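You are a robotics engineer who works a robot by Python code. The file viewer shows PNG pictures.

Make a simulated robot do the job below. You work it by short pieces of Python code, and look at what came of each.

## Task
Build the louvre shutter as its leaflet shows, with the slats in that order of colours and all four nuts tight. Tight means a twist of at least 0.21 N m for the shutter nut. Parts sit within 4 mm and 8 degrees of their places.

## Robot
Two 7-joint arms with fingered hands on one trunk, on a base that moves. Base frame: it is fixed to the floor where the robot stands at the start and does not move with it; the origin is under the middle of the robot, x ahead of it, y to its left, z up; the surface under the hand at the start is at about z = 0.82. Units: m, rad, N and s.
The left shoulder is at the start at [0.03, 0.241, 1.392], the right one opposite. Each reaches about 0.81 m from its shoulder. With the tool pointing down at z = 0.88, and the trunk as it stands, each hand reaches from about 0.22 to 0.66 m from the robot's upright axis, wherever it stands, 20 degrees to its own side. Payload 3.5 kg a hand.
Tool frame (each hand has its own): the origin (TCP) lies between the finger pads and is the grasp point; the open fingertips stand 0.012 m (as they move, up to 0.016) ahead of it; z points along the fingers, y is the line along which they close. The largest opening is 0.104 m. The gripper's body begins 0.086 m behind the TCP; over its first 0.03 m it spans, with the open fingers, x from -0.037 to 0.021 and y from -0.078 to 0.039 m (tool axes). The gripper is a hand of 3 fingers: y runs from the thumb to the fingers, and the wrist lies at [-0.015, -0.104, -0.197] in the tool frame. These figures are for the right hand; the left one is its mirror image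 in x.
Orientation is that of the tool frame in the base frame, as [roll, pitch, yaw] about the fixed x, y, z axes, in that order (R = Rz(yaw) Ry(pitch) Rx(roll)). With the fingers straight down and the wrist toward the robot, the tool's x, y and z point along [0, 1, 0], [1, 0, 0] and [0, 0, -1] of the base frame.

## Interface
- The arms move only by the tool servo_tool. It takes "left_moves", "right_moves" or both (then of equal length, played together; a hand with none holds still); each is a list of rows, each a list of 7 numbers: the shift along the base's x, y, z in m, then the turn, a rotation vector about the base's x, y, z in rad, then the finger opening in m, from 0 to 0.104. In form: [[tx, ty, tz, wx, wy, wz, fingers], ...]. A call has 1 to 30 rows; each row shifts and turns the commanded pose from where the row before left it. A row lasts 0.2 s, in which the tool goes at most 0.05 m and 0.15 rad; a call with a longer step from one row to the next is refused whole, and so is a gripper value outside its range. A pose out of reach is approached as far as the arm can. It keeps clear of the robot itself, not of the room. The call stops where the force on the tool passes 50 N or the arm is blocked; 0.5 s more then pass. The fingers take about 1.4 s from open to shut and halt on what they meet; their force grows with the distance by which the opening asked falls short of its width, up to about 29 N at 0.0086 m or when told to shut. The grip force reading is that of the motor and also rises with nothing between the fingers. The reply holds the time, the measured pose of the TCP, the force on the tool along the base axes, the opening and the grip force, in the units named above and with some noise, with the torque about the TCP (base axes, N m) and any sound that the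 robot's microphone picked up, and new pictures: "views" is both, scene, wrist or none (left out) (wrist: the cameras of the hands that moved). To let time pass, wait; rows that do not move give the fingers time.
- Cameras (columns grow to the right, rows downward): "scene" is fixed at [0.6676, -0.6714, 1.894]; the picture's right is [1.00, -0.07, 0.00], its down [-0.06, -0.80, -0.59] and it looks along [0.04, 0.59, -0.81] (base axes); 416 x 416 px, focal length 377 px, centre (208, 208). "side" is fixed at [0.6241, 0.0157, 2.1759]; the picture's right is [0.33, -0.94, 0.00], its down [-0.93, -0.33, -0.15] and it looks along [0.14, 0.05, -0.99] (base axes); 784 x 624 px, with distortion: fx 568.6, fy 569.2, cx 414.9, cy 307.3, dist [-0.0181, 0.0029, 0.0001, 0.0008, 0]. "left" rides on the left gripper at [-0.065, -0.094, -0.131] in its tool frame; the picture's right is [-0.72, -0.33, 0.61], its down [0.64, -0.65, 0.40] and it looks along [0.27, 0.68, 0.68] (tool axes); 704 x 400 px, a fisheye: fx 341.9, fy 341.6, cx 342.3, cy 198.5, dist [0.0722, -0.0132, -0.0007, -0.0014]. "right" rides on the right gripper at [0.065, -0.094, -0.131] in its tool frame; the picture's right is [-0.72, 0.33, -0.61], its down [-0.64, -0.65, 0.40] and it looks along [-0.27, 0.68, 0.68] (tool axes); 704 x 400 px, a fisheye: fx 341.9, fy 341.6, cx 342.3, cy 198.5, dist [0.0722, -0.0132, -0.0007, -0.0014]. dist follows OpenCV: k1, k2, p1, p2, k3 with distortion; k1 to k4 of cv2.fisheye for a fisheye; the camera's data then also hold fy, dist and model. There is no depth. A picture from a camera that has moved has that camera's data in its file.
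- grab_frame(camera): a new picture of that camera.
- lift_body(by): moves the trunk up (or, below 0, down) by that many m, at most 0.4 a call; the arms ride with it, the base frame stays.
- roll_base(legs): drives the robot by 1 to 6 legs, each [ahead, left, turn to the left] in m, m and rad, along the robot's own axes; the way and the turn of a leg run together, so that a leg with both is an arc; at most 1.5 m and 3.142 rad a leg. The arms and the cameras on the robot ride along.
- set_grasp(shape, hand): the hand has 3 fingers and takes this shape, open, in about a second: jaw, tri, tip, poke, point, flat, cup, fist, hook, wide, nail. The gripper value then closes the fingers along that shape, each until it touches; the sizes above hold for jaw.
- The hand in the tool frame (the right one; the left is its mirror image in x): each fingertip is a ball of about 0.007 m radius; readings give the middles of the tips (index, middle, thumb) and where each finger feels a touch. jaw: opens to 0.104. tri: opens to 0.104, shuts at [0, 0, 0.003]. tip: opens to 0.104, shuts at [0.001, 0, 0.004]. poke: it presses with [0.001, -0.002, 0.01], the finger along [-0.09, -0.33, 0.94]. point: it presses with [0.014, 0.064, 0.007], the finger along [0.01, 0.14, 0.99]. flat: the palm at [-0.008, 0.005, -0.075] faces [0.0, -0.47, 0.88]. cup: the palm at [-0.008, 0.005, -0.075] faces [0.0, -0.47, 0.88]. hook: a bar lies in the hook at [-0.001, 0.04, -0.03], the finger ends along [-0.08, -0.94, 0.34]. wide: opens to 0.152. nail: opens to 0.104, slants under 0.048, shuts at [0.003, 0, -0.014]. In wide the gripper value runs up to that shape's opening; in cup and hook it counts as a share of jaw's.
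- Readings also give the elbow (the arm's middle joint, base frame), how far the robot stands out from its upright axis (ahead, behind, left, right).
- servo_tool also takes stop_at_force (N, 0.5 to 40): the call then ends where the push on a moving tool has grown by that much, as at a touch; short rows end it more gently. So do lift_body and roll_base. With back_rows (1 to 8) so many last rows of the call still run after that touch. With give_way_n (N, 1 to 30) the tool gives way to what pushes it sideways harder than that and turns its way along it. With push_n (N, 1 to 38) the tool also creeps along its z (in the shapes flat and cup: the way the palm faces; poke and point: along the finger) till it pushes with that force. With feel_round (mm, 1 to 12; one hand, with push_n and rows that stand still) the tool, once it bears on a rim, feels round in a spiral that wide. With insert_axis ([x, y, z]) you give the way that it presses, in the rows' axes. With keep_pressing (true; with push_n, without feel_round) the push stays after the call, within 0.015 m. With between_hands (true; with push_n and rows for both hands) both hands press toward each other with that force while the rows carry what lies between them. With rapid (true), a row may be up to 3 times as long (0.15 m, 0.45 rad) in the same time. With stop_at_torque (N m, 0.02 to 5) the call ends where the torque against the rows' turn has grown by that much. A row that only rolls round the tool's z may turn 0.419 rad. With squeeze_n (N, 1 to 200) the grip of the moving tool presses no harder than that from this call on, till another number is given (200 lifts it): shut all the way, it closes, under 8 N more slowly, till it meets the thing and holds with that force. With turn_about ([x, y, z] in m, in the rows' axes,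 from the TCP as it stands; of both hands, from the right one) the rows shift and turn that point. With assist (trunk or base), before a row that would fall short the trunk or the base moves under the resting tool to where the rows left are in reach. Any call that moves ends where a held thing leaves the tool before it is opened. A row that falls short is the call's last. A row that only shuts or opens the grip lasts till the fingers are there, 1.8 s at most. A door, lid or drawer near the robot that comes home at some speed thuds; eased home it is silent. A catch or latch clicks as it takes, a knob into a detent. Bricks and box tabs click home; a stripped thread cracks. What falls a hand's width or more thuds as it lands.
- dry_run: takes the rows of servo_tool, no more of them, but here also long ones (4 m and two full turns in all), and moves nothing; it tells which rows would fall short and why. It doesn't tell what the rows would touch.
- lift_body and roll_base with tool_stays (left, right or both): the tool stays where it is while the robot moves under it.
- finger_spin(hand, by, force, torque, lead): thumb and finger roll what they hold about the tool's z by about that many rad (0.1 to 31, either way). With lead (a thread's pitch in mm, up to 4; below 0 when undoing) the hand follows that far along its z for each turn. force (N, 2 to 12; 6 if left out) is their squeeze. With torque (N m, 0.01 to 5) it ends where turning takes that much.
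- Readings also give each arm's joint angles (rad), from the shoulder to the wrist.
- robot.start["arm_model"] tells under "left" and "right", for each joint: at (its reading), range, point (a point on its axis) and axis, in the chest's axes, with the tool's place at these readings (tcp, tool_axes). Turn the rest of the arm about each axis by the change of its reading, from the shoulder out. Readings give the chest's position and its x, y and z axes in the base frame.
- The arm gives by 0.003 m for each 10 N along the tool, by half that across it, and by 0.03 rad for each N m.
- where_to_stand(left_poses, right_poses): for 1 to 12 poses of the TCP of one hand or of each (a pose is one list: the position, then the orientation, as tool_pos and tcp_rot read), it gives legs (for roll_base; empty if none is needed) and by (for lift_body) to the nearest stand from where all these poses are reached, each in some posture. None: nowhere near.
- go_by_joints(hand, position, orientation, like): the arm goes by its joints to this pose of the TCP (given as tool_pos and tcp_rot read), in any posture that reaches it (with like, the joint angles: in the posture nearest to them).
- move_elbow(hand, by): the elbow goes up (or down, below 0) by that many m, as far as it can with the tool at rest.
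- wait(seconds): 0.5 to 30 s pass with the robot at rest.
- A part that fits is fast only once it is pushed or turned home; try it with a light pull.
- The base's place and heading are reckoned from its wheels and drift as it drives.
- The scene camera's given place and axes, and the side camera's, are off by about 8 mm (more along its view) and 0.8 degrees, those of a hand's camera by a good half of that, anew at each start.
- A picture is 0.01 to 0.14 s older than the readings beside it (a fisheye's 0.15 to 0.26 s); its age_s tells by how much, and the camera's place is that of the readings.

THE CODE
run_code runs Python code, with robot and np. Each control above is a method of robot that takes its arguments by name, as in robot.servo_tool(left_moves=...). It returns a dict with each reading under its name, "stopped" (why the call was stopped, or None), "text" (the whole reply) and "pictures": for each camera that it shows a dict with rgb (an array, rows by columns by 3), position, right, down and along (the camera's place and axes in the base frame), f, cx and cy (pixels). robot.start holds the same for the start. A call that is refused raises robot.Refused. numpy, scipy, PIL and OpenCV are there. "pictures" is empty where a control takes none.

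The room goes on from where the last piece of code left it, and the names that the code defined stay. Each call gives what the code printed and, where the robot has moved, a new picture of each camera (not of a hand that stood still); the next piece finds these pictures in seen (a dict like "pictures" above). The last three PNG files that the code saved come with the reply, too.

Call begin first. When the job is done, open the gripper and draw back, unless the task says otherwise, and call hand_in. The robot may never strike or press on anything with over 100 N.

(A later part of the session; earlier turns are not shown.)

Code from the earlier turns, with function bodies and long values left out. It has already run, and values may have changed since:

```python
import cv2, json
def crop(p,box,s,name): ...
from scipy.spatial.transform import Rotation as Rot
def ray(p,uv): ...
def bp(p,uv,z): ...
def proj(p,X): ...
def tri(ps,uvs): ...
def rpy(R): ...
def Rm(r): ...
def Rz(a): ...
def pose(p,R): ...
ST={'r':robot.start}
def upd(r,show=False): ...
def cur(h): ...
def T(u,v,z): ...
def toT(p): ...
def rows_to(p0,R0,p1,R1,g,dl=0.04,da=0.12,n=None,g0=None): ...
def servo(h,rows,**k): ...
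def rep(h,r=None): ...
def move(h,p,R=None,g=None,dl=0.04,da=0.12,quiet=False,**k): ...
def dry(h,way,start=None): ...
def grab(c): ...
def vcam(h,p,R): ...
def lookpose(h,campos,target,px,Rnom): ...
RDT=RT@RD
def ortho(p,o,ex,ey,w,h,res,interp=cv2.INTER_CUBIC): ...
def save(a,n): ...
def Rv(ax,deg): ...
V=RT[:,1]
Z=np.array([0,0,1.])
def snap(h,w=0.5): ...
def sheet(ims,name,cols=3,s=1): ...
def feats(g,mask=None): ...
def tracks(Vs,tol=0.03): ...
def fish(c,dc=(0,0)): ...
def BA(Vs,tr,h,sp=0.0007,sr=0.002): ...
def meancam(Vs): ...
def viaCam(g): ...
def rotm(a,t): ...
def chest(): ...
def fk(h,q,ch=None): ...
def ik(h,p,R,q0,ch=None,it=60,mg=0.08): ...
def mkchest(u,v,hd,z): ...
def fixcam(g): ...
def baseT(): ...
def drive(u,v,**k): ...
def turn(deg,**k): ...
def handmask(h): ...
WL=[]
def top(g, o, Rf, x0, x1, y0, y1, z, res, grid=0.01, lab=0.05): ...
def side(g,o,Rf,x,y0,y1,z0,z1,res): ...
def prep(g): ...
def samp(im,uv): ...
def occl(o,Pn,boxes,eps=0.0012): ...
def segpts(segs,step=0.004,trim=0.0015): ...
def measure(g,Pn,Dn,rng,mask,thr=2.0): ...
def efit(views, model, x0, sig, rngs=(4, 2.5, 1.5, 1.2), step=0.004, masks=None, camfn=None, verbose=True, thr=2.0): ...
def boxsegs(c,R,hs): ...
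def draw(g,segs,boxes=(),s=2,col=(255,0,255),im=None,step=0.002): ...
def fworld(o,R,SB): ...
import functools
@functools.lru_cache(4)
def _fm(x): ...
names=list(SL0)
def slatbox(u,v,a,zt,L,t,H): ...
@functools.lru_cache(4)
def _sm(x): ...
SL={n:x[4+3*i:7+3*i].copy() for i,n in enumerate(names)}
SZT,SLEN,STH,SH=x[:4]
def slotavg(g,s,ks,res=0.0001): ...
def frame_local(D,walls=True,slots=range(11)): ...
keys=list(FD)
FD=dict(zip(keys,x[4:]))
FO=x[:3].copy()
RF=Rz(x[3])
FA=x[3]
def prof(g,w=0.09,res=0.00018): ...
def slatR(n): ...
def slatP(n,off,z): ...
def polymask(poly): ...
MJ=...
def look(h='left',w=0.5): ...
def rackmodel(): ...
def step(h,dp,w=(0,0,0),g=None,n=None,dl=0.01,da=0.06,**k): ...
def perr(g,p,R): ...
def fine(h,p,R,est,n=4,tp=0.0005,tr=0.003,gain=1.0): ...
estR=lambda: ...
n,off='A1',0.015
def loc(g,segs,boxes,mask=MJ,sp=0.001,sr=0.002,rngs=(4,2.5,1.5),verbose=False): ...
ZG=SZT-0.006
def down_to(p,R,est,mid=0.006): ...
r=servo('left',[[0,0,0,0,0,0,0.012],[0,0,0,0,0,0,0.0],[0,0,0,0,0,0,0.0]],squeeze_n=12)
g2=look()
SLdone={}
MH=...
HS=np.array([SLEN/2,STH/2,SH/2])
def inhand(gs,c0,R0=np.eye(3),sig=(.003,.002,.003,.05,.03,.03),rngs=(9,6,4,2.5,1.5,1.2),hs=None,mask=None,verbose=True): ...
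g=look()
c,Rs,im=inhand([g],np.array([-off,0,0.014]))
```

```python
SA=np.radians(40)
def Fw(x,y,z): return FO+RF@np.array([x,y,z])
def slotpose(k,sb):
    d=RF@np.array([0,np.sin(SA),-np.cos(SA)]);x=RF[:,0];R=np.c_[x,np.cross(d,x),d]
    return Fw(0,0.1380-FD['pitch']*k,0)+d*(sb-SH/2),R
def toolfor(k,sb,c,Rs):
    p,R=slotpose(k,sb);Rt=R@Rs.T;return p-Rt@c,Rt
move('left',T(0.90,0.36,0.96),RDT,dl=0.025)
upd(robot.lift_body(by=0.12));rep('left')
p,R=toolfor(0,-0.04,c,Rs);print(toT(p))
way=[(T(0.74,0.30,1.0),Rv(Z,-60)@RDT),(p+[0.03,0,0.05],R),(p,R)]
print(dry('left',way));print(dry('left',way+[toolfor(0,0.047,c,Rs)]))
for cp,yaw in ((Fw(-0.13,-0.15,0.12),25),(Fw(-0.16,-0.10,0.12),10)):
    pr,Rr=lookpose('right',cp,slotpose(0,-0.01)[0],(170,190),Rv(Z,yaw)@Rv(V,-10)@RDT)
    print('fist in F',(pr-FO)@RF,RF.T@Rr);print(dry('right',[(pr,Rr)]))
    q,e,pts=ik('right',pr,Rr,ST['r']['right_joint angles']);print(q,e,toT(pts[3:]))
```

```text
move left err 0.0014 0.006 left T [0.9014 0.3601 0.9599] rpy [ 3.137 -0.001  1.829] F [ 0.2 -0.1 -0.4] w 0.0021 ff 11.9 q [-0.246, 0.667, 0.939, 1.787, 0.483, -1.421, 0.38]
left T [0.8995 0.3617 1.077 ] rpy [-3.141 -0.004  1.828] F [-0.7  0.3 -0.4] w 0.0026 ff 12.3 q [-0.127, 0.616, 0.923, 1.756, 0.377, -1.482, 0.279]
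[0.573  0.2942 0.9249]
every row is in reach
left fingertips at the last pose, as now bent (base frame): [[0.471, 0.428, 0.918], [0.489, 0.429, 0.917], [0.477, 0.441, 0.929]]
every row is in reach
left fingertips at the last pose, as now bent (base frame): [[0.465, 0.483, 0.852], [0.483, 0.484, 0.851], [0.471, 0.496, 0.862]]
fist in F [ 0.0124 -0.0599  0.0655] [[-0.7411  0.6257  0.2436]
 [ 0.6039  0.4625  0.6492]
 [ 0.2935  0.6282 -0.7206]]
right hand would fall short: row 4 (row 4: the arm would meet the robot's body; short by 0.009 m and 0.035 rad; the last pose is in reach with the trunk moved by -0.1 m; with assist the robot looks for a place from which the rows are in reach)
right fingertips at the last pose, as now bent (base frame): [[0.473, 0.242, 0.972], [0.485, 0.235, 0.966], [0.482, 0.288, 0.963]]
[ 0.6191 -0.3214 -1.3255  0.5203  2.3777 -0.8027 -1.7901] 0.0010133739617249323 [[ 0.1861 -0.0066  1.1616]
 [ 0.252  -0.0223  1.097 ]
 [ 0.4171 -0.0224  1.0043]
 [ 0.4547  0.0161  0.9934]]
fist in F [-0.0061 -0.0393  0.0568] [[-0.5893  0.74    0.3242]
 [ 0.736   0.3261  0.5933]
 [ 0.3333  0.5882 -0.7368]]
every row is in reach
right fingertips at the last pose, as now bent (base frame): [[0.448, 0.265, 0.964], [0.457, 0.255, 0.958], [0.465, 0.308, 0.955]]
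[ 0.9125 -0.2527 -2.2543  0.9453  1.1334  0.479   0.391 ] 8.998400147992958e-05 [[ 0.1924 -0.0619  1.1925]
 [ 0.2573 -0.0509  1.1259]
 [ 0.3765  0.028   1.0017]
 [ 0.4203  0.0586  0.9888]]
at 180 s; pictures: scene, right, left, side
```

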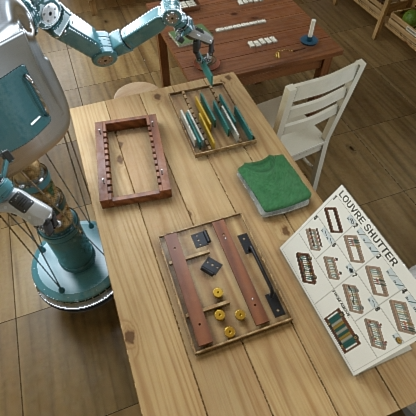

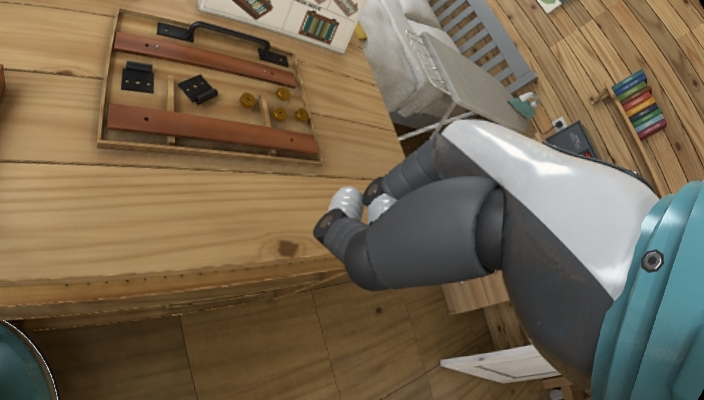

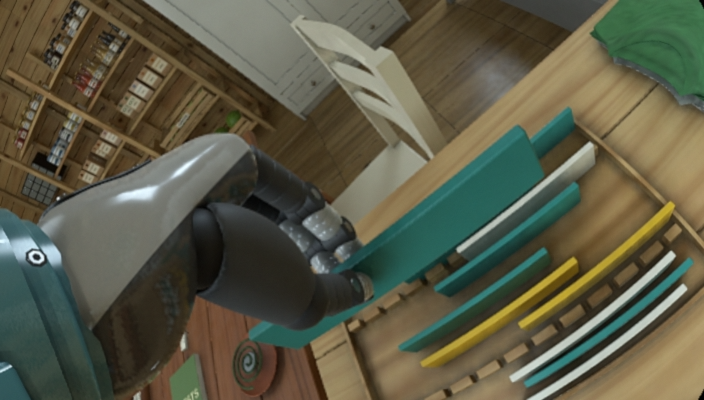

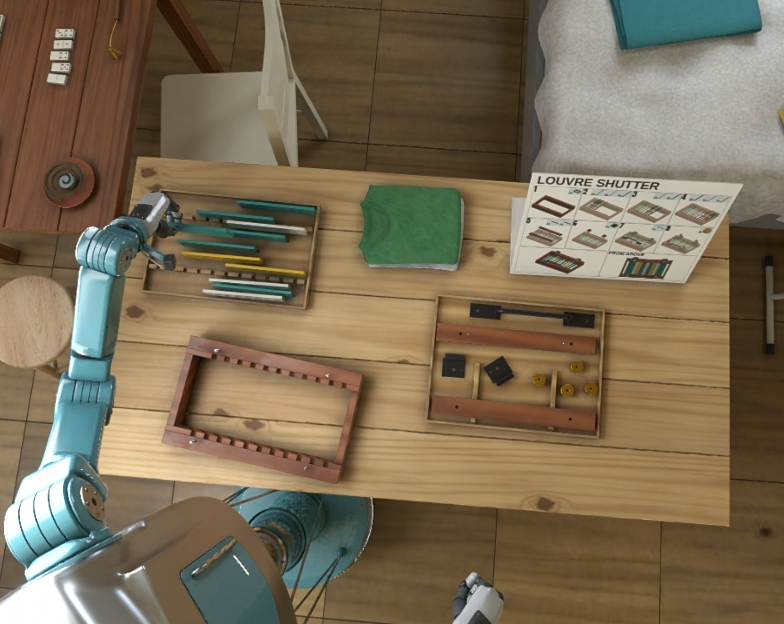

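```python
for i in range(3):
    g=look(w=2);c,Rs,im=inhand([g],c,Rs)
r=servo('left',[[0,0,0,0,0,0,0.0]]*2,squeeze_n=25);print(r['left_finger_force'],r['left_fingertips'],r['left_touch'])
for i in range(3):
    g=look(w=2);c,Rs,im=inhand([g],c,Rs)
save(im,'a.png')
```

```text
efit n 229 med px 0.30 inl 0.71
  inhand c [-16.08  -0.3   14.7 ] rot deg [ 3.42 -0.76  2.55] sd [0.12 0.13 0.22 2.04 3.02 1.92]
efit n 234 med px 0.25 inl 0.78
  inhand c [-15.7   -0.32  14.15] rot deg [ 1.69 -0.01  1.02] sd [0.12 0.12 0.2  1.81 2.98 1.83]
efit n 235 med px 0.27 inl 0.78
  inhand c [-15.67  -0.37  14.08] rot deg [ 1.63 -0.05  1.04] sd [0.12 0.12 0.2  1.84 2.94 1.88]
24.7 [[-0.0046, 0.0075, 0.0039], [0.0105, 0.0081, 0.0028], [-0.001, -0.0081, 0.003]] [[-0.0049, 0.0039, 0.0038], [0.0109, 0.0042, 0.0029], [0.0002, -0.0033, 0.0027]]
efit n 236 med px 0.32 inl 0.74
  inhand c [-15.55   0.83  14.25] rot deg [ 2.06  0.71 -1.71] sd [0.13 0.13 0.19 1.8  3.18 2.15]
efit n 237 med px 0.34 inl 0.76
  inhand c [-15.66   0.94  14.41] rot deg [ 2.12  0.9  -1.84] sd [0.14 0.13 0.2  1.85 3.23 2.19]
efit n 237 med px 0.31 inl 0.73
  inhand c [-15.55   0.84  14.28] rot deg [ 2.09  0.74 -1.72] sd [0.13 0.13 0.19 1.83 3.19 2.17]
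at 192 s; pictures: scene, side, a.png
```

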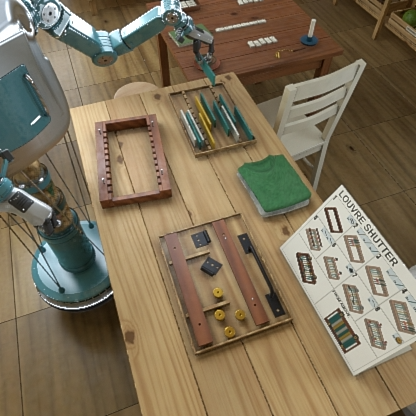

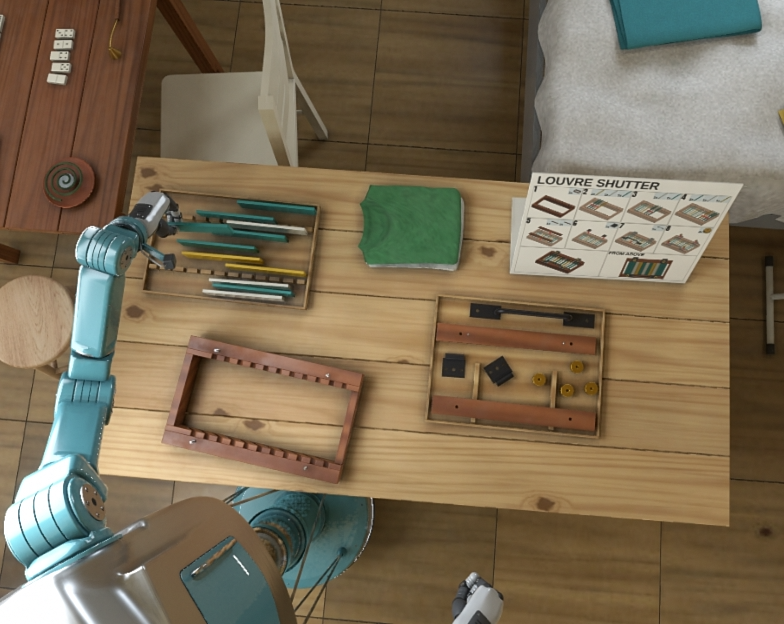

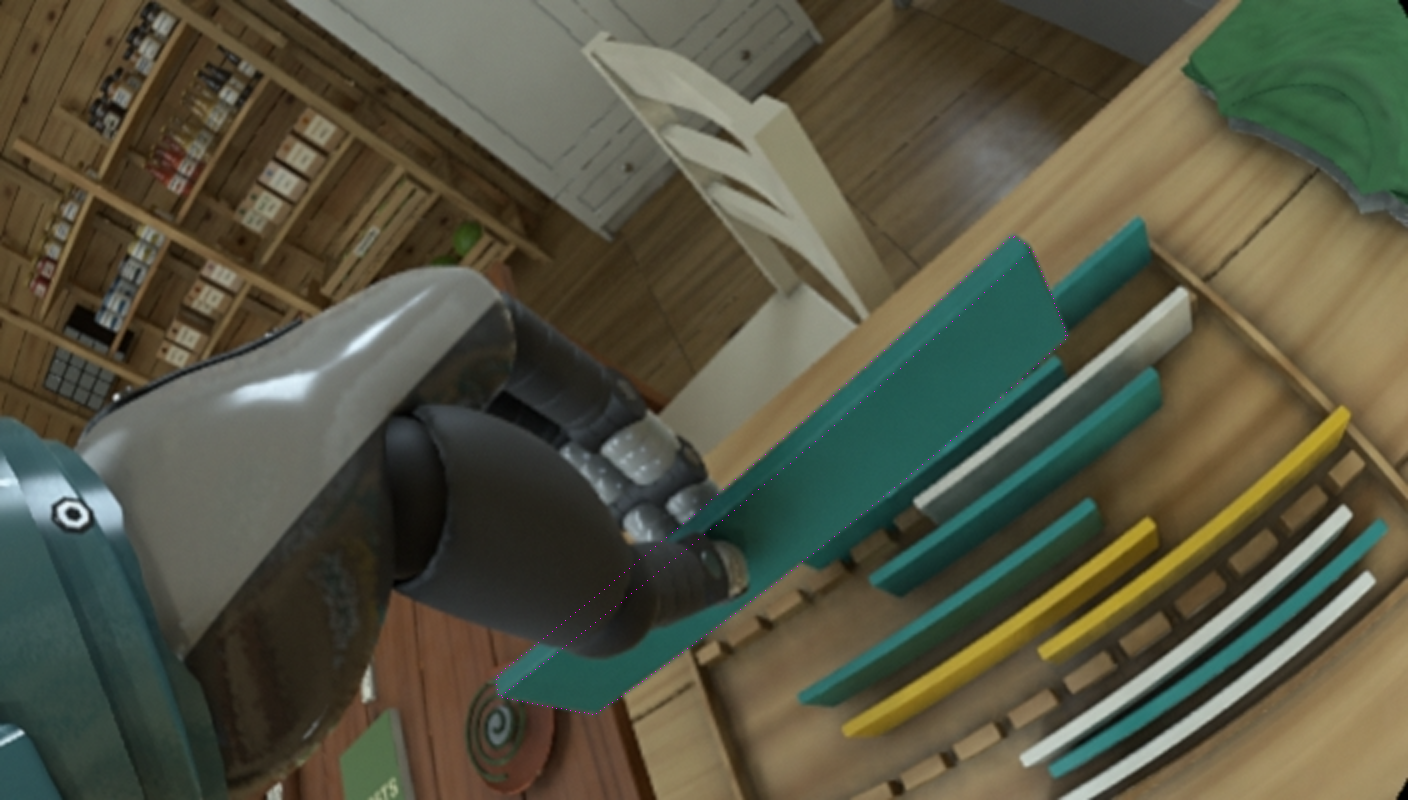

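```python
p,R=toolfor(0,-0.04,c,Rs)
for pp,RR in [(T(0.74,0.30,1.0),Rv(Z,-60)@RDT),(p+[0.03,0,0.05],R),(p,R)]: move('left',pp,RR,dl=0.03,da=0.09)
g=look();c,Rs,im=inhand([g],c,Rs)
cp=Fw(-0.17,-0.10,0.14)
pr,Rr=lookpose('right',cp,slotpose(0,-0.01)[0],(170,190),Rv(Z,10)@Rv(V,-10)@RDT)
print('fist in F',(pr-FO)@RF)
way=[(pr-0.15*V+[0,0,0.1],Rr),(pr,Rr)];t=dry('right',way);print(t)
if 'every row' in t:
    for pp,RR in way: move('right',pp,RR,dl=0.03,da=0.09)
    print(toT(ST['r']['right_elbow']))
```

```text
move left err 0.0013 0.011 left T [0.7408 0.3001 1.001 ] rpy [3.132 0.003 0.789] F [0.1 0.4 0.3] w 0.0022 ff 24.5 q [-0.52, 0.393, 0.892, 1.988, 1.049, -1.281, -0.6]
move left err 0.0017 0.011 left T [0.6033 0.2871 0.9729] rpy [-2.471  0.024  0.093] F [-0.6 -0.  -0.1] w 0.0019 ff 24.9 q [-0.482, 0.675, 0.211, 2.239, 0.709, -1.744, -0.476]
move left err 0.0024 0.006 left T [0.5714 0.2938 0.9214] rpy [-2.481  0.035  0.097] F [-0.5  0.9  0. ] w 0.0019 ff 25.3 q [-0.55, 0.59, 0.115, 2.175, 0.578, -1.593, -0.499]
efit n 186 med px 0.26 inl 0.90
  inhand c [-15.49   1.53  13.56] rot deg [ 5.09  0.23 -2.08] sd [0.14 0.13 0.21 1.93 3.45 2.4 ]
fist in F [-0.0163 -0.0466  0.07  ]
every row is in reach
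right fingertips at the last pose, as now bent (base frame): [[0.439, 0.26, 0.98], [0.448, 0.249, 0.974], [0.457, 0.302, 0.968]]
move right err 0.0038 0.005 right T [0.5237 0.0136 1.0378] rpy [ 2.523 -0.319  2.317] F [-0.1 -0.3 -0.7] w 0.0002 ff 0.1 q [0.539, 0.045, -0.908, 1.34, 1.51, -0.796, -0.84]
move right err 0.0027 0.004 right T [0.5182 0.1639 0.9367] rpy [ 2.523 -0.319  2.316] F [ 0.   0.  -0.5] w 0.0002 ff 0.1 q [0.41, -0.066, -1.295, 1.157, 1.709, -0.377, -1.117]
[ 0.0987 -0.0139  1.116 ]
at 204 s; pictures: scene, right, left, side
```

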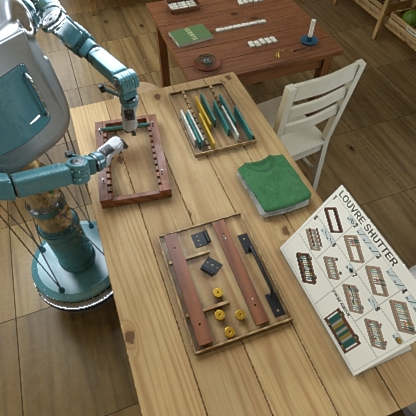

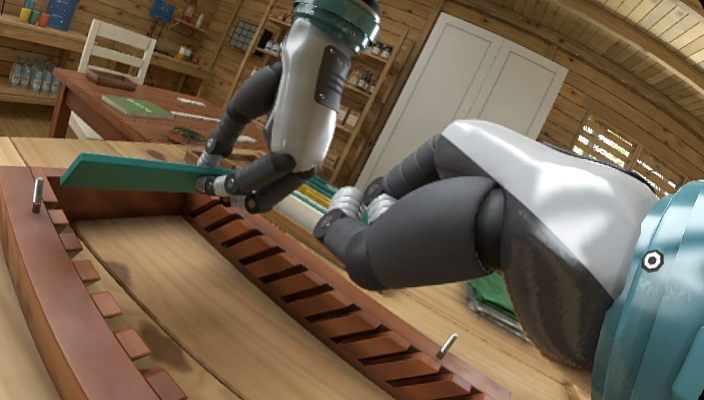

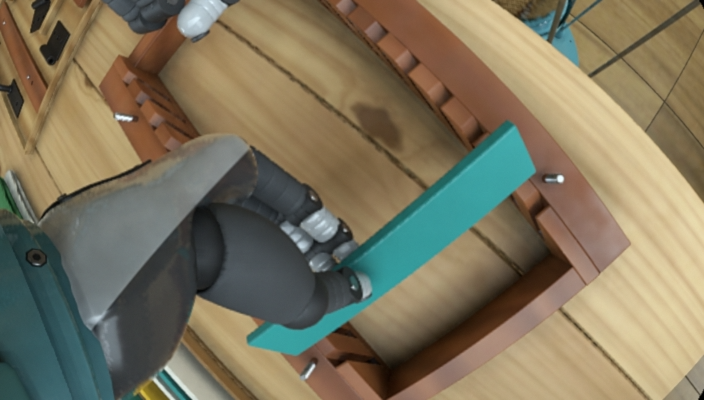

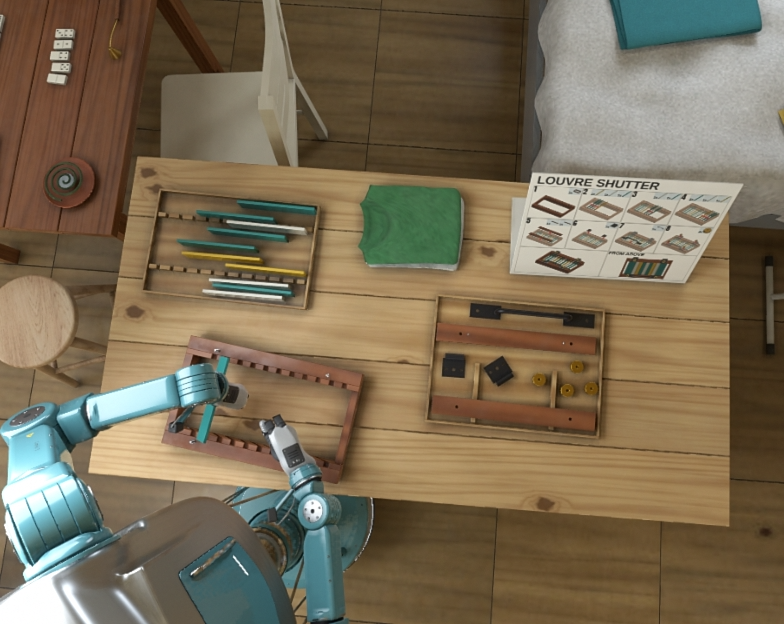

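```python
MRF=handmask('right')
PLACED=[]
def handboxes(p,R,h):
    sx=-1 if h=='right' else 1
    return [(p+R@np.array([sx*0.002,0.003,-0.006]),R,np.array([0.021,0.032,0.018])),(p+R@np.array([sx*0.002,0.0,-0.06]),R,np.array([0.026,0.05,0.04])),(p+R@np.array([sx*0.008,-0.05,-0.14]),R,np.array([0.04,0.055,0.05]))]
def framemodel(walls=True):
    S,B=fworld(FO,RF,frame_local(FD,walls))
    for k in PLACED:
        p,R=slotpose(k,0.047);B.append((p,R,HS))
    return S,B
def joint(gl,gr,c,Rs,rngs=(5,3,2,1.3),verbose=True,dims=False,sig_s=(.002,.002,.002,.05,.02,.03)):
    FS,FB=framemodel();gs=[gl]+([gr] if gr else [])
    def hp(x,k): return gs[k]['p']+x[6+6*k:9+6*k],Rot.from_rotvec(x[9+6*k:12+6*k]).as_matrix()@gs[k]['R']
    def sb(x):
        p,R=hp(x,0);return (p+R@(c+x[:3]),R@Rot.from_rotvec(x[3:6]).as_matrix()@Rs,HS+x[18:21])
    def m(x,k):
        b=sb(x);o=1-k
        hb=handboxes(*cur('right' if k==0 else 'left'),'right' if k==0 else 'left')
        return np.r_[np.array(boxsegs(*b)),FS],FB+[b]+hb
    sig=np.r_[sig_s,[.001]*3,[.003]*3,[.002]*3,[.004]*3,[0.0005 if dims else 1e-6]*3]
    cf=lambda x,k:dict(vcam(gs[k]['hand'],*hp(x,k)),rgb=gs[k]['rgb'])
    x,sd=efit(gs,m,np.zeros(21),sig,rngs=rngs,step=0.003,masks=[MH,MRF],camfn=cf,verbose=verbose)
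    o=dict(gl);o['p'],o['R']=hp(x,0);o['c']=c+x[:3];o['Rs']=Rot.from_rotvec(x[3:6]).as_matrix()@Rs;o['box']=sb(x);o['dx']=x[6:12]
    o['ims']=[draw(cf(x,k),*m(x,k)) for k in range(len(gs))]
    if verbose: print('  inhand c',(o['c']*1000).round(2),'rot',np.degrees(Rot.from_matrix(o['Rs']).as_rotvec()).round(2),'sd',(sd[:6]*1000).round(2),'dL',(x[6:12]*1000).round(1),'dR',(x[12:18]*1000).round(1),('dims',(2*o['box'][2]*1000).round(2)) if dims else '')
    return o
def slaterr(o,k):
    M,R=slotpose(k,SH/2);p,Rb,_=o['box']
    e=[R.T@(p+Rb@np.array([s*0.089,0,SH/2])-M) for s in(-1,1)]
    roll=np.degrees(Rot.from_matrix(R.T@Rb).as_rotvec())
    print('  slot %d: x %.2f  n(near,far) %.2f %.2f  s %.1f %.1f  roll %.1f'%(k,(e[0][0]+e[1][0])*500,e[0][1]*1000,e[1][1]*1000,e[0][2]*1000,e[1][2]*1000,roll[0]))
    return np.array(e),roll
gl=look();gr=look('right')
o=joint(gl,None,c,Rs);slaterr(o,0)
o=joint(gl,gr,c,Rs,dims=True);slaterr(o,0)
o=joint(gl,gr,o['c'],o['Rs']);slaterr(o,0)
sheet(o['ims'],'a.png',1)
```

```text
efit n 722 med px 0.19 inl 0.89
  inhand c [-15.01   1.    13.54] rot [ 5.51  0.38 -0.47] sd [0.16 0.15 0.25 2.3  4.06 2.63] dL [ 0.1  0.3 -0.2 -3.8 -1.9 -0. ] dR [0. 0. 0. 0. 0. 0.] 
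  slot 0: x -0.96  n(near,far) -2.28 2.10  s -40.7 -38.9  roll 3.0
efit n 1445 med px 0.20 inl 0.88
  inhand c [-13.94   1.19  15.48] rot [ 3.34  0.07 -0.25] sd [0.13 0.05 0.09 1.24 1.28 0.82] dL [ 0.3  0.2 -0.2 -3.7 -0.3  0. ] dR [ 0.2 -0.4 -1.   0.6  2.7 -0.9] ('dims', array([188.58,   5.07,  42.71]))
  slot 0: x 0.07  n(near,far) -1.61 3.61  s -39.4 -36.4  roll 0.9
efit n 1409 med px 0.19 inl 0.84
  inhand c [-15.06   1.    15.01] rot [ 3.58  0.43 -0.49] sd [0.07 0.04 0.08 1.44 1.28 0.75] dL [ 0.1  0.3 -0.2 -3.8 -2.  -0. ] dR [ 0.3 -0.5 -1.2  1.4  2.3 -0.1] 
  slot 0: x -1.05  n(near,far) -1.50 2.81  s -39.1 -37.5  roll 1.1
at 205 s; pictures: scene, side, a.png
```

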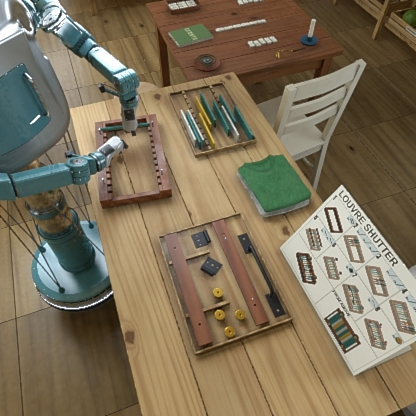

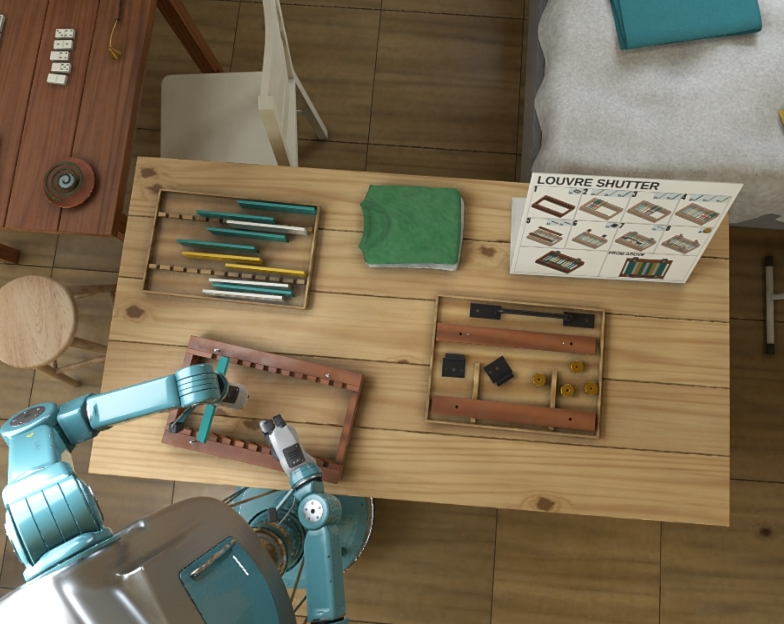

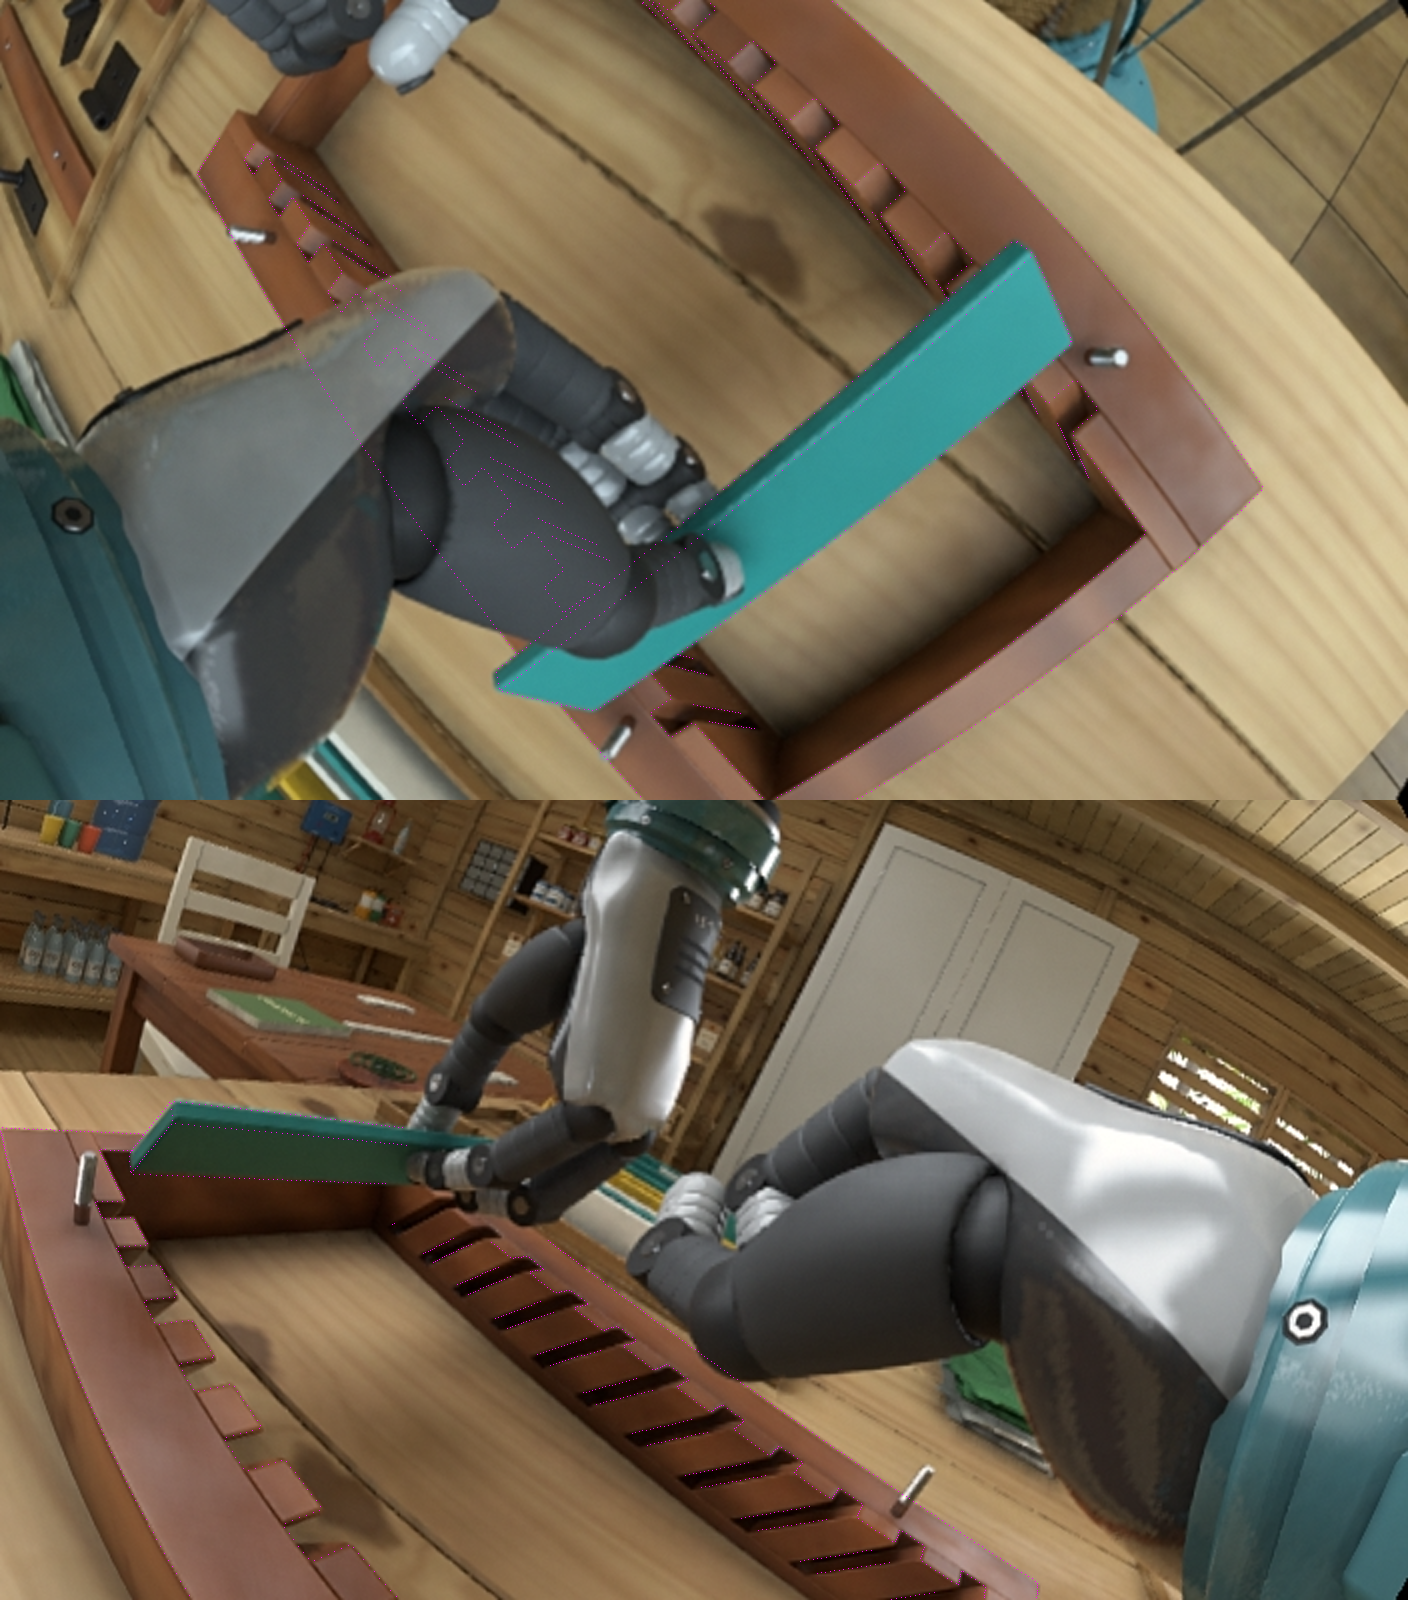

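```python
def zoom(g,box,s=8,gain=1.0):
    im=cv2.resize(g['rgb'][box[1]:box[3],box[0]:box[2]],None,fx=s,fy=s,interpolation=cv2.INTER_CUBIC)
    return np.clip(im*float(gain),0,255).astype(np.uint8)
sheet([zoom(gl,(470,110,560,200)),zoom(gr,(45,130,135,220),gain=1.6),zoom(gl,(235,300,325,390)),zoom(WL[4],(500,330,590,400))],'a.png',2)
c,Rs=o['c'],o['Rs']
for i in range(8):
    g=look(w=0.5);cc,RR,_=inhand([g],c,Rs,rngs=(4,2.5,1.5),verbose=False);print(ST['r']['t'],(cc*1000).round(2),np.degrees(Rot.from_matrix(RR).as_rotvec()).round(2),ST['r']['left_finger_force'],ST['r']['left_fingertips'])
    if i in(3,5): step('left',[0,0,0.002 if i==3 else -0.002])
```

```text
205.6 [-16.28   2.2   16.01] [ 5.32  2.76 -1.81] 24.8 [[-0.0046, 0.0075, 0.0039], [0.0118, 0.0094, 0.0035], [0.0011, -0.0073, 0.002]]
206.2 [-16.25   2.17  15.97] [ 5.26  2.67 -1.76] 24.9 [[-0.0046, 0.0075, 0.0039], [0.0118, 0.0094, 0.0035], [0.0011, -0.0073, 0.002]]
206.7 [-16.26   2.2   15.99] [ 5.35  2.66 -1.76] 25.2 [[-0.0046, 0.0075, 0.0039], [0.0118, 0.0094, 0.0035], [0.0011, -0.0073, 0.002]]
207.2 [-16.2    2.14  15.98] [ 5.18  2.67 -1.72] 24.7 [[-0.0046, 0.0075, 0.0039], [0.0118, 0.0094, 0.0035], [0.0011, -0.0073, 0.002]]
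208.1 [-16.24   2.12  15.94] [ 5.13  2.66 -1.72] 25.2 [[-0.0046, 0.0075, 0.0039], [0.0118, 0.0094, 0.0035], [0.0011, -0.0073, 0.002]]
208.6 [-16.2    2.12  15.96] [ 5.1   2.67 -1.7 ] 24.7 [[-0.0046, 0.0075, 0.0039], [0.0118, 0.0094, 0.0035], [0.0011, -0.0073, 0.002]]
209.5 [-16.22   2.12  15.94] [ 5.23  2.64 -1.71] 24.3 [[-0.0046, 0.0075, 0.0039], [0.0118, 0.0094, 0.0035], [0.0011, -0.0073, 0.002]]
210.0 [-16.18   2.1   15.95] [ 5.07  2.64 -1.68] 25.1 [[-0.0046, 0.0075, 0.0039], [0.0118, 0.0094, 0.0035], [0.0011, -0.0073, 0.002]]
at 210 s; pictures: scene, side, a.png
```

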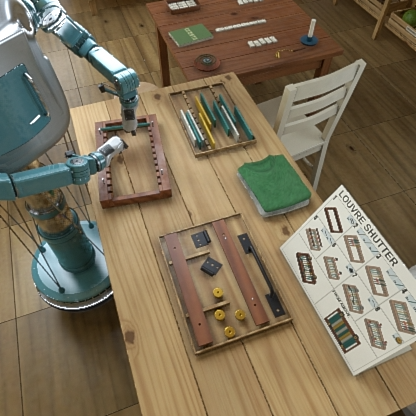

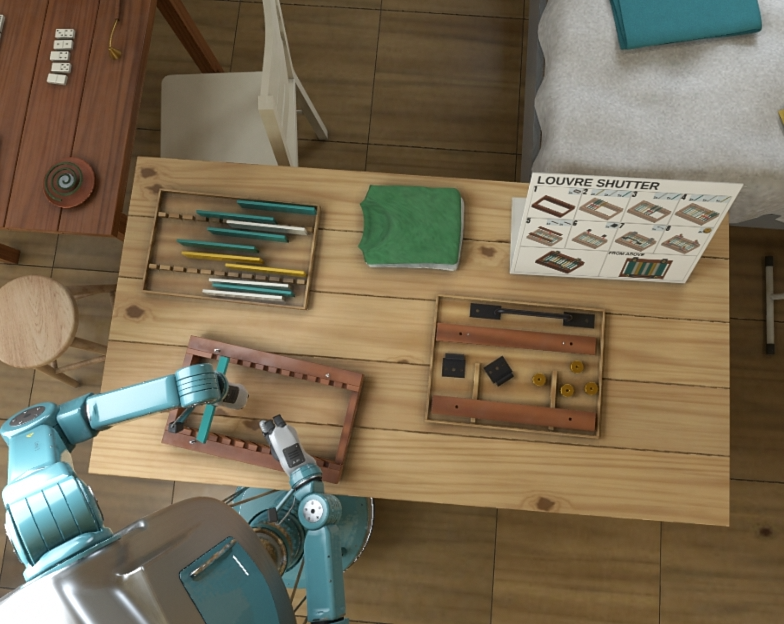

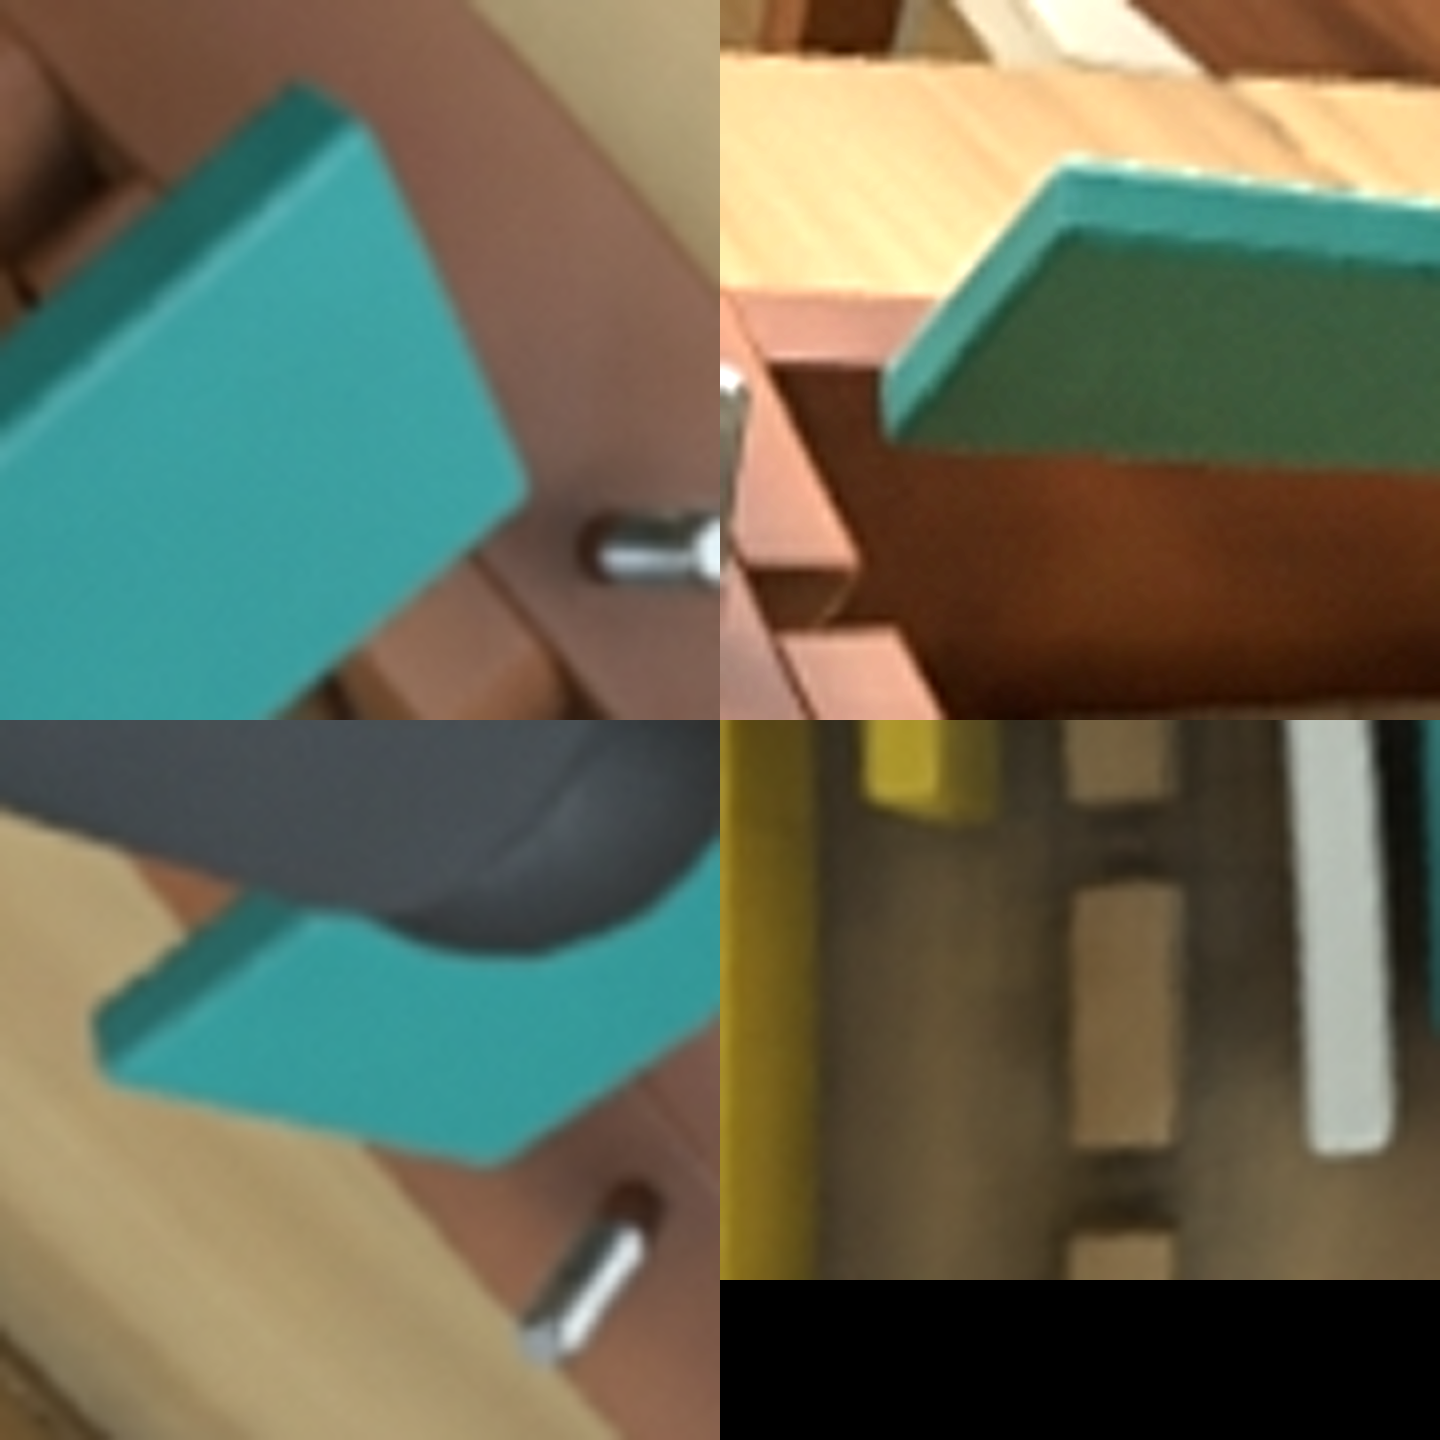

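```python
def prep(g):
    if 'f32b' not in g: g['f32b']=cv2.GaussianBlur(g['rgb'].astype(np.float32),(0,0),0.5)
    return g['f32b']
def rsegs(c,R,hs,r,cam,crease=True):
    S=[];cl=(cam-c)@R;h=np.asarray(hs)-r
    for ax in range(3):
        o=[a for a in range(3) if a!=ax]
        for s1 in(-1,1):
            for s2 in(-1,1):
                e=np.array([s1*h[o[0]],s2*h[o[1]]]);v=(cl[o]-e)*[s1,s2]
                if v[0]>0 and v[1]>0: m=np.array([1,1])/np.sqrt(2)
                elif v[0]<0 and v[1]<0: m=np.array([-1,-1.])*0.5
                else: m=np.abs(v[::-1])/np.linalg.norm(v)
                e=e+r*m*[s1,s2];a=np.zeros(3);a[o]=e;b=a.copy();a[ax]=-h[ax];b[ax]=h[ax];S.append((c+R@a,c+R@b))
    return S
for g in WL: g.pop('f32',None)
_fm.cache_clear()
x,sd=efit(WL[8:],lambda x,k:_fm(tuple(x)),np.r_[FO,FA,[FD[k] for k in keys]],[.003]*3+[.01]+[.002]*7+[.05,.002,.002,.002],rngs=(2,1.5,1.2))
FD=dict(zip(keys,x[4:]));FO=x[:3].copy();RF=Rz(x[3]);FA=x[3];print(toT(FO),np.degrees(x[3]),{k:float(round(v*1000,2)) for k,v in FD.items()},np.degrees(FD['ang']))
print('slot normal width',(FD['wa']-FD['wb'])*np.cos(FD['ang']))
SLall=dict(SL,**SLdone)
def _sm2(x,k):
    zt,L,t,H,r=x[:5];B=[slatbox(*x[5+3*i:8+3*i],zt,L,t,H) for i in range(11)]
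    return np.array(sum([rsegs(*b,r,WL[k]['position']) for b in B],[])),[(c,R,h-0.3*r) for c,R,h in B]
x0=np.r_[SZT,SLEN,STH,SH,0.0008,np.array([SLall[n] for n in names]).ravel()]
x,sd=efit(WL[:8],_sm2,x0,[.002,.002,.001,.003,0.001]+[.002,.002,.02]*11,rngs=(2,1.5,1.2),step=0.006)
print(x[:5]*1000,sd[:5]*1000);xs_=x
```

```text
efit n 6269 med px 0.27 inl 0.82
[0.5436 0.2063 0.8661] 6.362168481687008 {'hl': 205.06, 'hw': 124.69, 'xi': 83.05, 'xs': 95.14, 'y0': 144.53, 'mw': 12.6, 'pitch': 31.09, 'ang': 699.21, 'wa': 142.63, 'wb': 133.33, 'yr': 187.57} 40.06154991850013
slot normal width 0.007111872232735028
efit n 6486 med px 0.17 inl 0.94
[867.4966 187.0297   6.9955  40.6837   0.531 ] [0.0356 0.0556 0.0284 0.0549 0.0605]
at 210 s; pictures: none, as the robot has not moved
```

```python
SZT,SLEN,STH,SH,SR=xs_[:5];SR=0.0008
for i,nm in enumerate(names):
    if nm in SL: SL[nm]=xs_[5+3*i:8+3*i].copy()
HS=np.array([SLEN,STH,SH])/2
def joint(gl,gr,c,Rs,rngs=(5,3,2,1.3),verbose=True,dims=False,sig_s=(.002,.002,.002,.05,.02,.03),ims=True):
    FS,FB=framemodel();gs=[gl]+([gr] if gr else [])
    HB=[handboxes(*cur('right'),'right'),handboxes(gl['p'],gl['R'],'left')]
    def hp(x,k): return gs[k]['p']+x[6+6*k:9+6*k],Rot.from_rotvec(x[9+6*k:12+6*k]).as_matrix()@gs[k]['R']
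    def sb(x):
        p,R=hp(x,0);return (p+R@(c+x[:3]),R@Rot.from_rotvec(x[3:6]).as_matrix()@Rs,HS+x[18:21])
    def m(x,k):
        b=sb(x)
        return np.r_[np.array(rsegs(*b,SR+x[21],gs[k]['position'])),FS],FB+[(b[0],b[1],b[2]-0.3*SR)]+HB[k]
    sig=np.r_[sig_s,[.001]*3,[.003]*3,[.002]*3,[.004]*3,[0.0005 if dims else 1e-6]*4]
    cf=lambda x,k:dict(vcam(gs[k]['hand'],*hp(x,k)),rgb=gs[k]['rgb'],f32b=prep(gs[k]))
    x,sd=efit(gs,m,np.zeros(22),sig,rngs=rngs,step=0.003,masks=[MH,MRF],camfn=cf,verbose=verbose)
    o=dict(gl);o['p'],o['R']=hp(x,0);o['c']=c+x[:3];o['Rs']=Rot.from_rotvec(x[3:6]).as_matrix()@Rs;o['box']=sb(x);o['dx']=x[6:12];o['x']=x
    if ims:o['ims']=[draw(cf(x,k),*m(x,k)) for k in range(len(gs))]
    if verbose: print('  inhand c',(o['c']*1000).round(2),'rot',np.degrees(Rot.from_matrix(o['Rs']).as_rotvec()).round(2),'sd',(sd[:6]*1000).round(2),'dL',(x[6:12]*1000).round(1),'dR',(x[12:18]*1000).round(1),('dims',(2*o['box'][2]*1000).round(2),SR+x[21]) if dims else '')
    return o
gl=look();gr=look('right')
o=joint(gl,gr,c,Rs,dims=True);slaterr(o,0)
o1=joint(gl,None,c,Rs);slaterr(o1,0)
o=joint(gl,gr,o['c'],o['Rs']);slaterr(o,0)
sheet([o['ims'][0][200:760,460:1160],o['ims'][1][260:500,100:500]],'a.png',1,2)
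```

```text
efit n 1443 med px 0.19 inl 0.91
  inhand c [-14.05   1.04  15.16] rot [ 3.42  0.14 -0.28] sd [0.12 0.05 0.09 1.36 1.24 0.8 ] dL [ 0.5  1.2  1.  -3.2  1.  -0.3] dR [ 0.1 -0.4 -0.9  0.4  2.8 -1.8] ('dims', array([188.73,   5.44,  42.77]), np.float64(0.0004285173330079398))
  slot 0: x -0.01  n(near,far) -2.28 2.87  s -39.8 -37.0  roll 0.9
efit n 755 med px 0.18 inl 0.86
  inhand c [-15.26   1.31  14.75] rot [ 5.22  1.13 -0.89] sd [0.16 0.16 0.25 2.29 4.03 2.58] dL [ 0.4  1.2  0.9 -3.2  0.  -0.3] dR [0. 0. 0. 0. 0. 0.] 
  slot 0: x -0.93  n(near,far) -1.73 1.45  s -38.6 -39.0  roll 2.7
efit n 1401 med px 0.21 inl 0.87
  inhand c [-14.75   1.04  14.79] rot [ 4.25  0.32 -0.41] sd [0.07 0.04 0.08 1.45 1.29 0.76] dL [ 0.4  1.2  0.9 -3.3  0.8 -0.3] dR [ 0.1 -0.5 -0.9  0.6  2.7 -1.7] 
  slot 0: x -0.66  n(near,far) -2.42 2.32  s -39.9 -37.6  roll 1.8
at 211 s; pictures: scene, side
```

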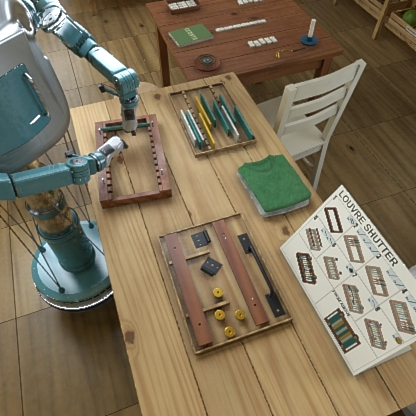

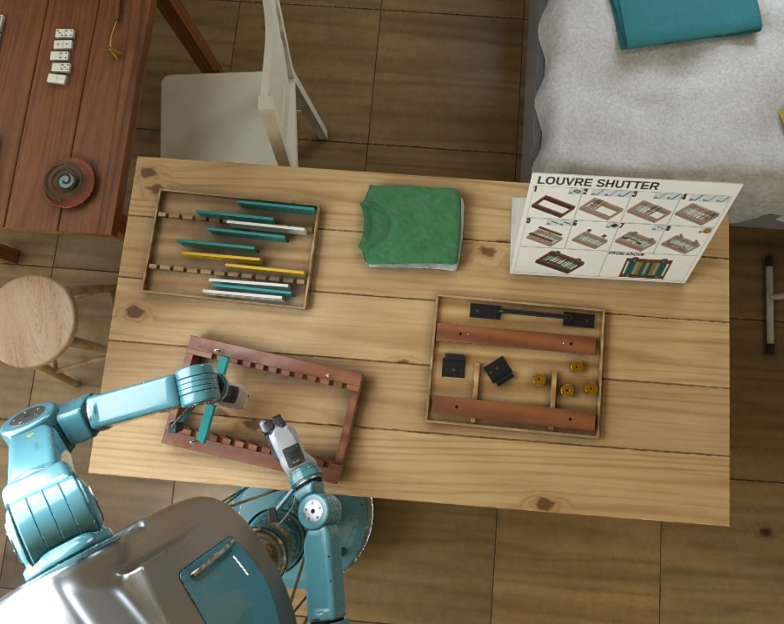

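```python
HS=np.array([0.188,0.006,0.042])/2;SH=0.042;SR=0.0006
def estJ(right=True,verbose=True):
    global c,Rs
    gl=look();gr=fixcam(snapnow('right')) if right else None
    o=joint(gl,gr,c,Rs,verbose=verbose);c,Rs=o['c'],o['Rs'];return o
def snapnow(h):
    r=ST['r'];g=dict(grab(h));g['tp'],g['tR']=cur(h);g['hand']=h;return g
def align(k,sb,n=4,right=True,tol=0.0005):
    for i in range(n+1):
        o=estJ(right,verbose=False);e,roll=slaterr(o,k)
        ok=np.abs(e[:,1]).max()<tol and abs(e[:,0].mean())<tol and abs(roll[0])<1.0 and abs(e[:,2].mean()-sb)<0.0015 and abs(e[0,2]-e[1,2])<0.0015
        if ok or i==n: break
        dp,w=perr(o,*toolfor(k,sb,c,Rs));step('left',dp*(1 if i==0 else 0.8),w*(1 if i==0 else 0.8),dl=0.006,da=0.03)
    print('  inhand',(c*1000).round(1),np.degrees(Rot.from_matrix(Rs).as_rotvec()).round(1),'ok' if ok else 'NOT CONVERGED')
    return o,ok
o,ok=align(0,-0.015,1)
o,ok=align(0,-0.006,4)
sheet(o['ims'],'a.png',1)
```

```text
slot 0: x -0.36  n(near,far) -2.36 2.44  s -39.1 -36.8  roll 1.3
  slot 0: x 0.65  n(near,far) 0.16 -0.46  s -15.4 -15.9  roll 0.1
  inhand [-14.4   0.9  14.7] [ 3.7  0.2 -0.3] NOT CONVERGED
  slot 0: x 0.61  n(near,far) 0.14 -0.40  s -15.5 -15.9  roll 0.1
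  slot 0: x -0.05  n(near,far) 0.01 -0.99  s -5.3 -6.1  roll 0.1
  slot 0: x -0.71  n(near,far) 0.50 0.59  s -6.7 -6.0  roll -0.2
  slot 0: x -0.68  n(near,far) 0.51 0.63  s -6.7 -6.1  roll -0.2
  slot 0: x -0.38  n(near,far) -0.37 0.48  s -5.7 -6.6  roll 0.2
  inhand [-14.3   0.8  14.6] [ 3.7  0.4 -0.5] ok
at 217 s; pictures: scene, left, side, a.png
```

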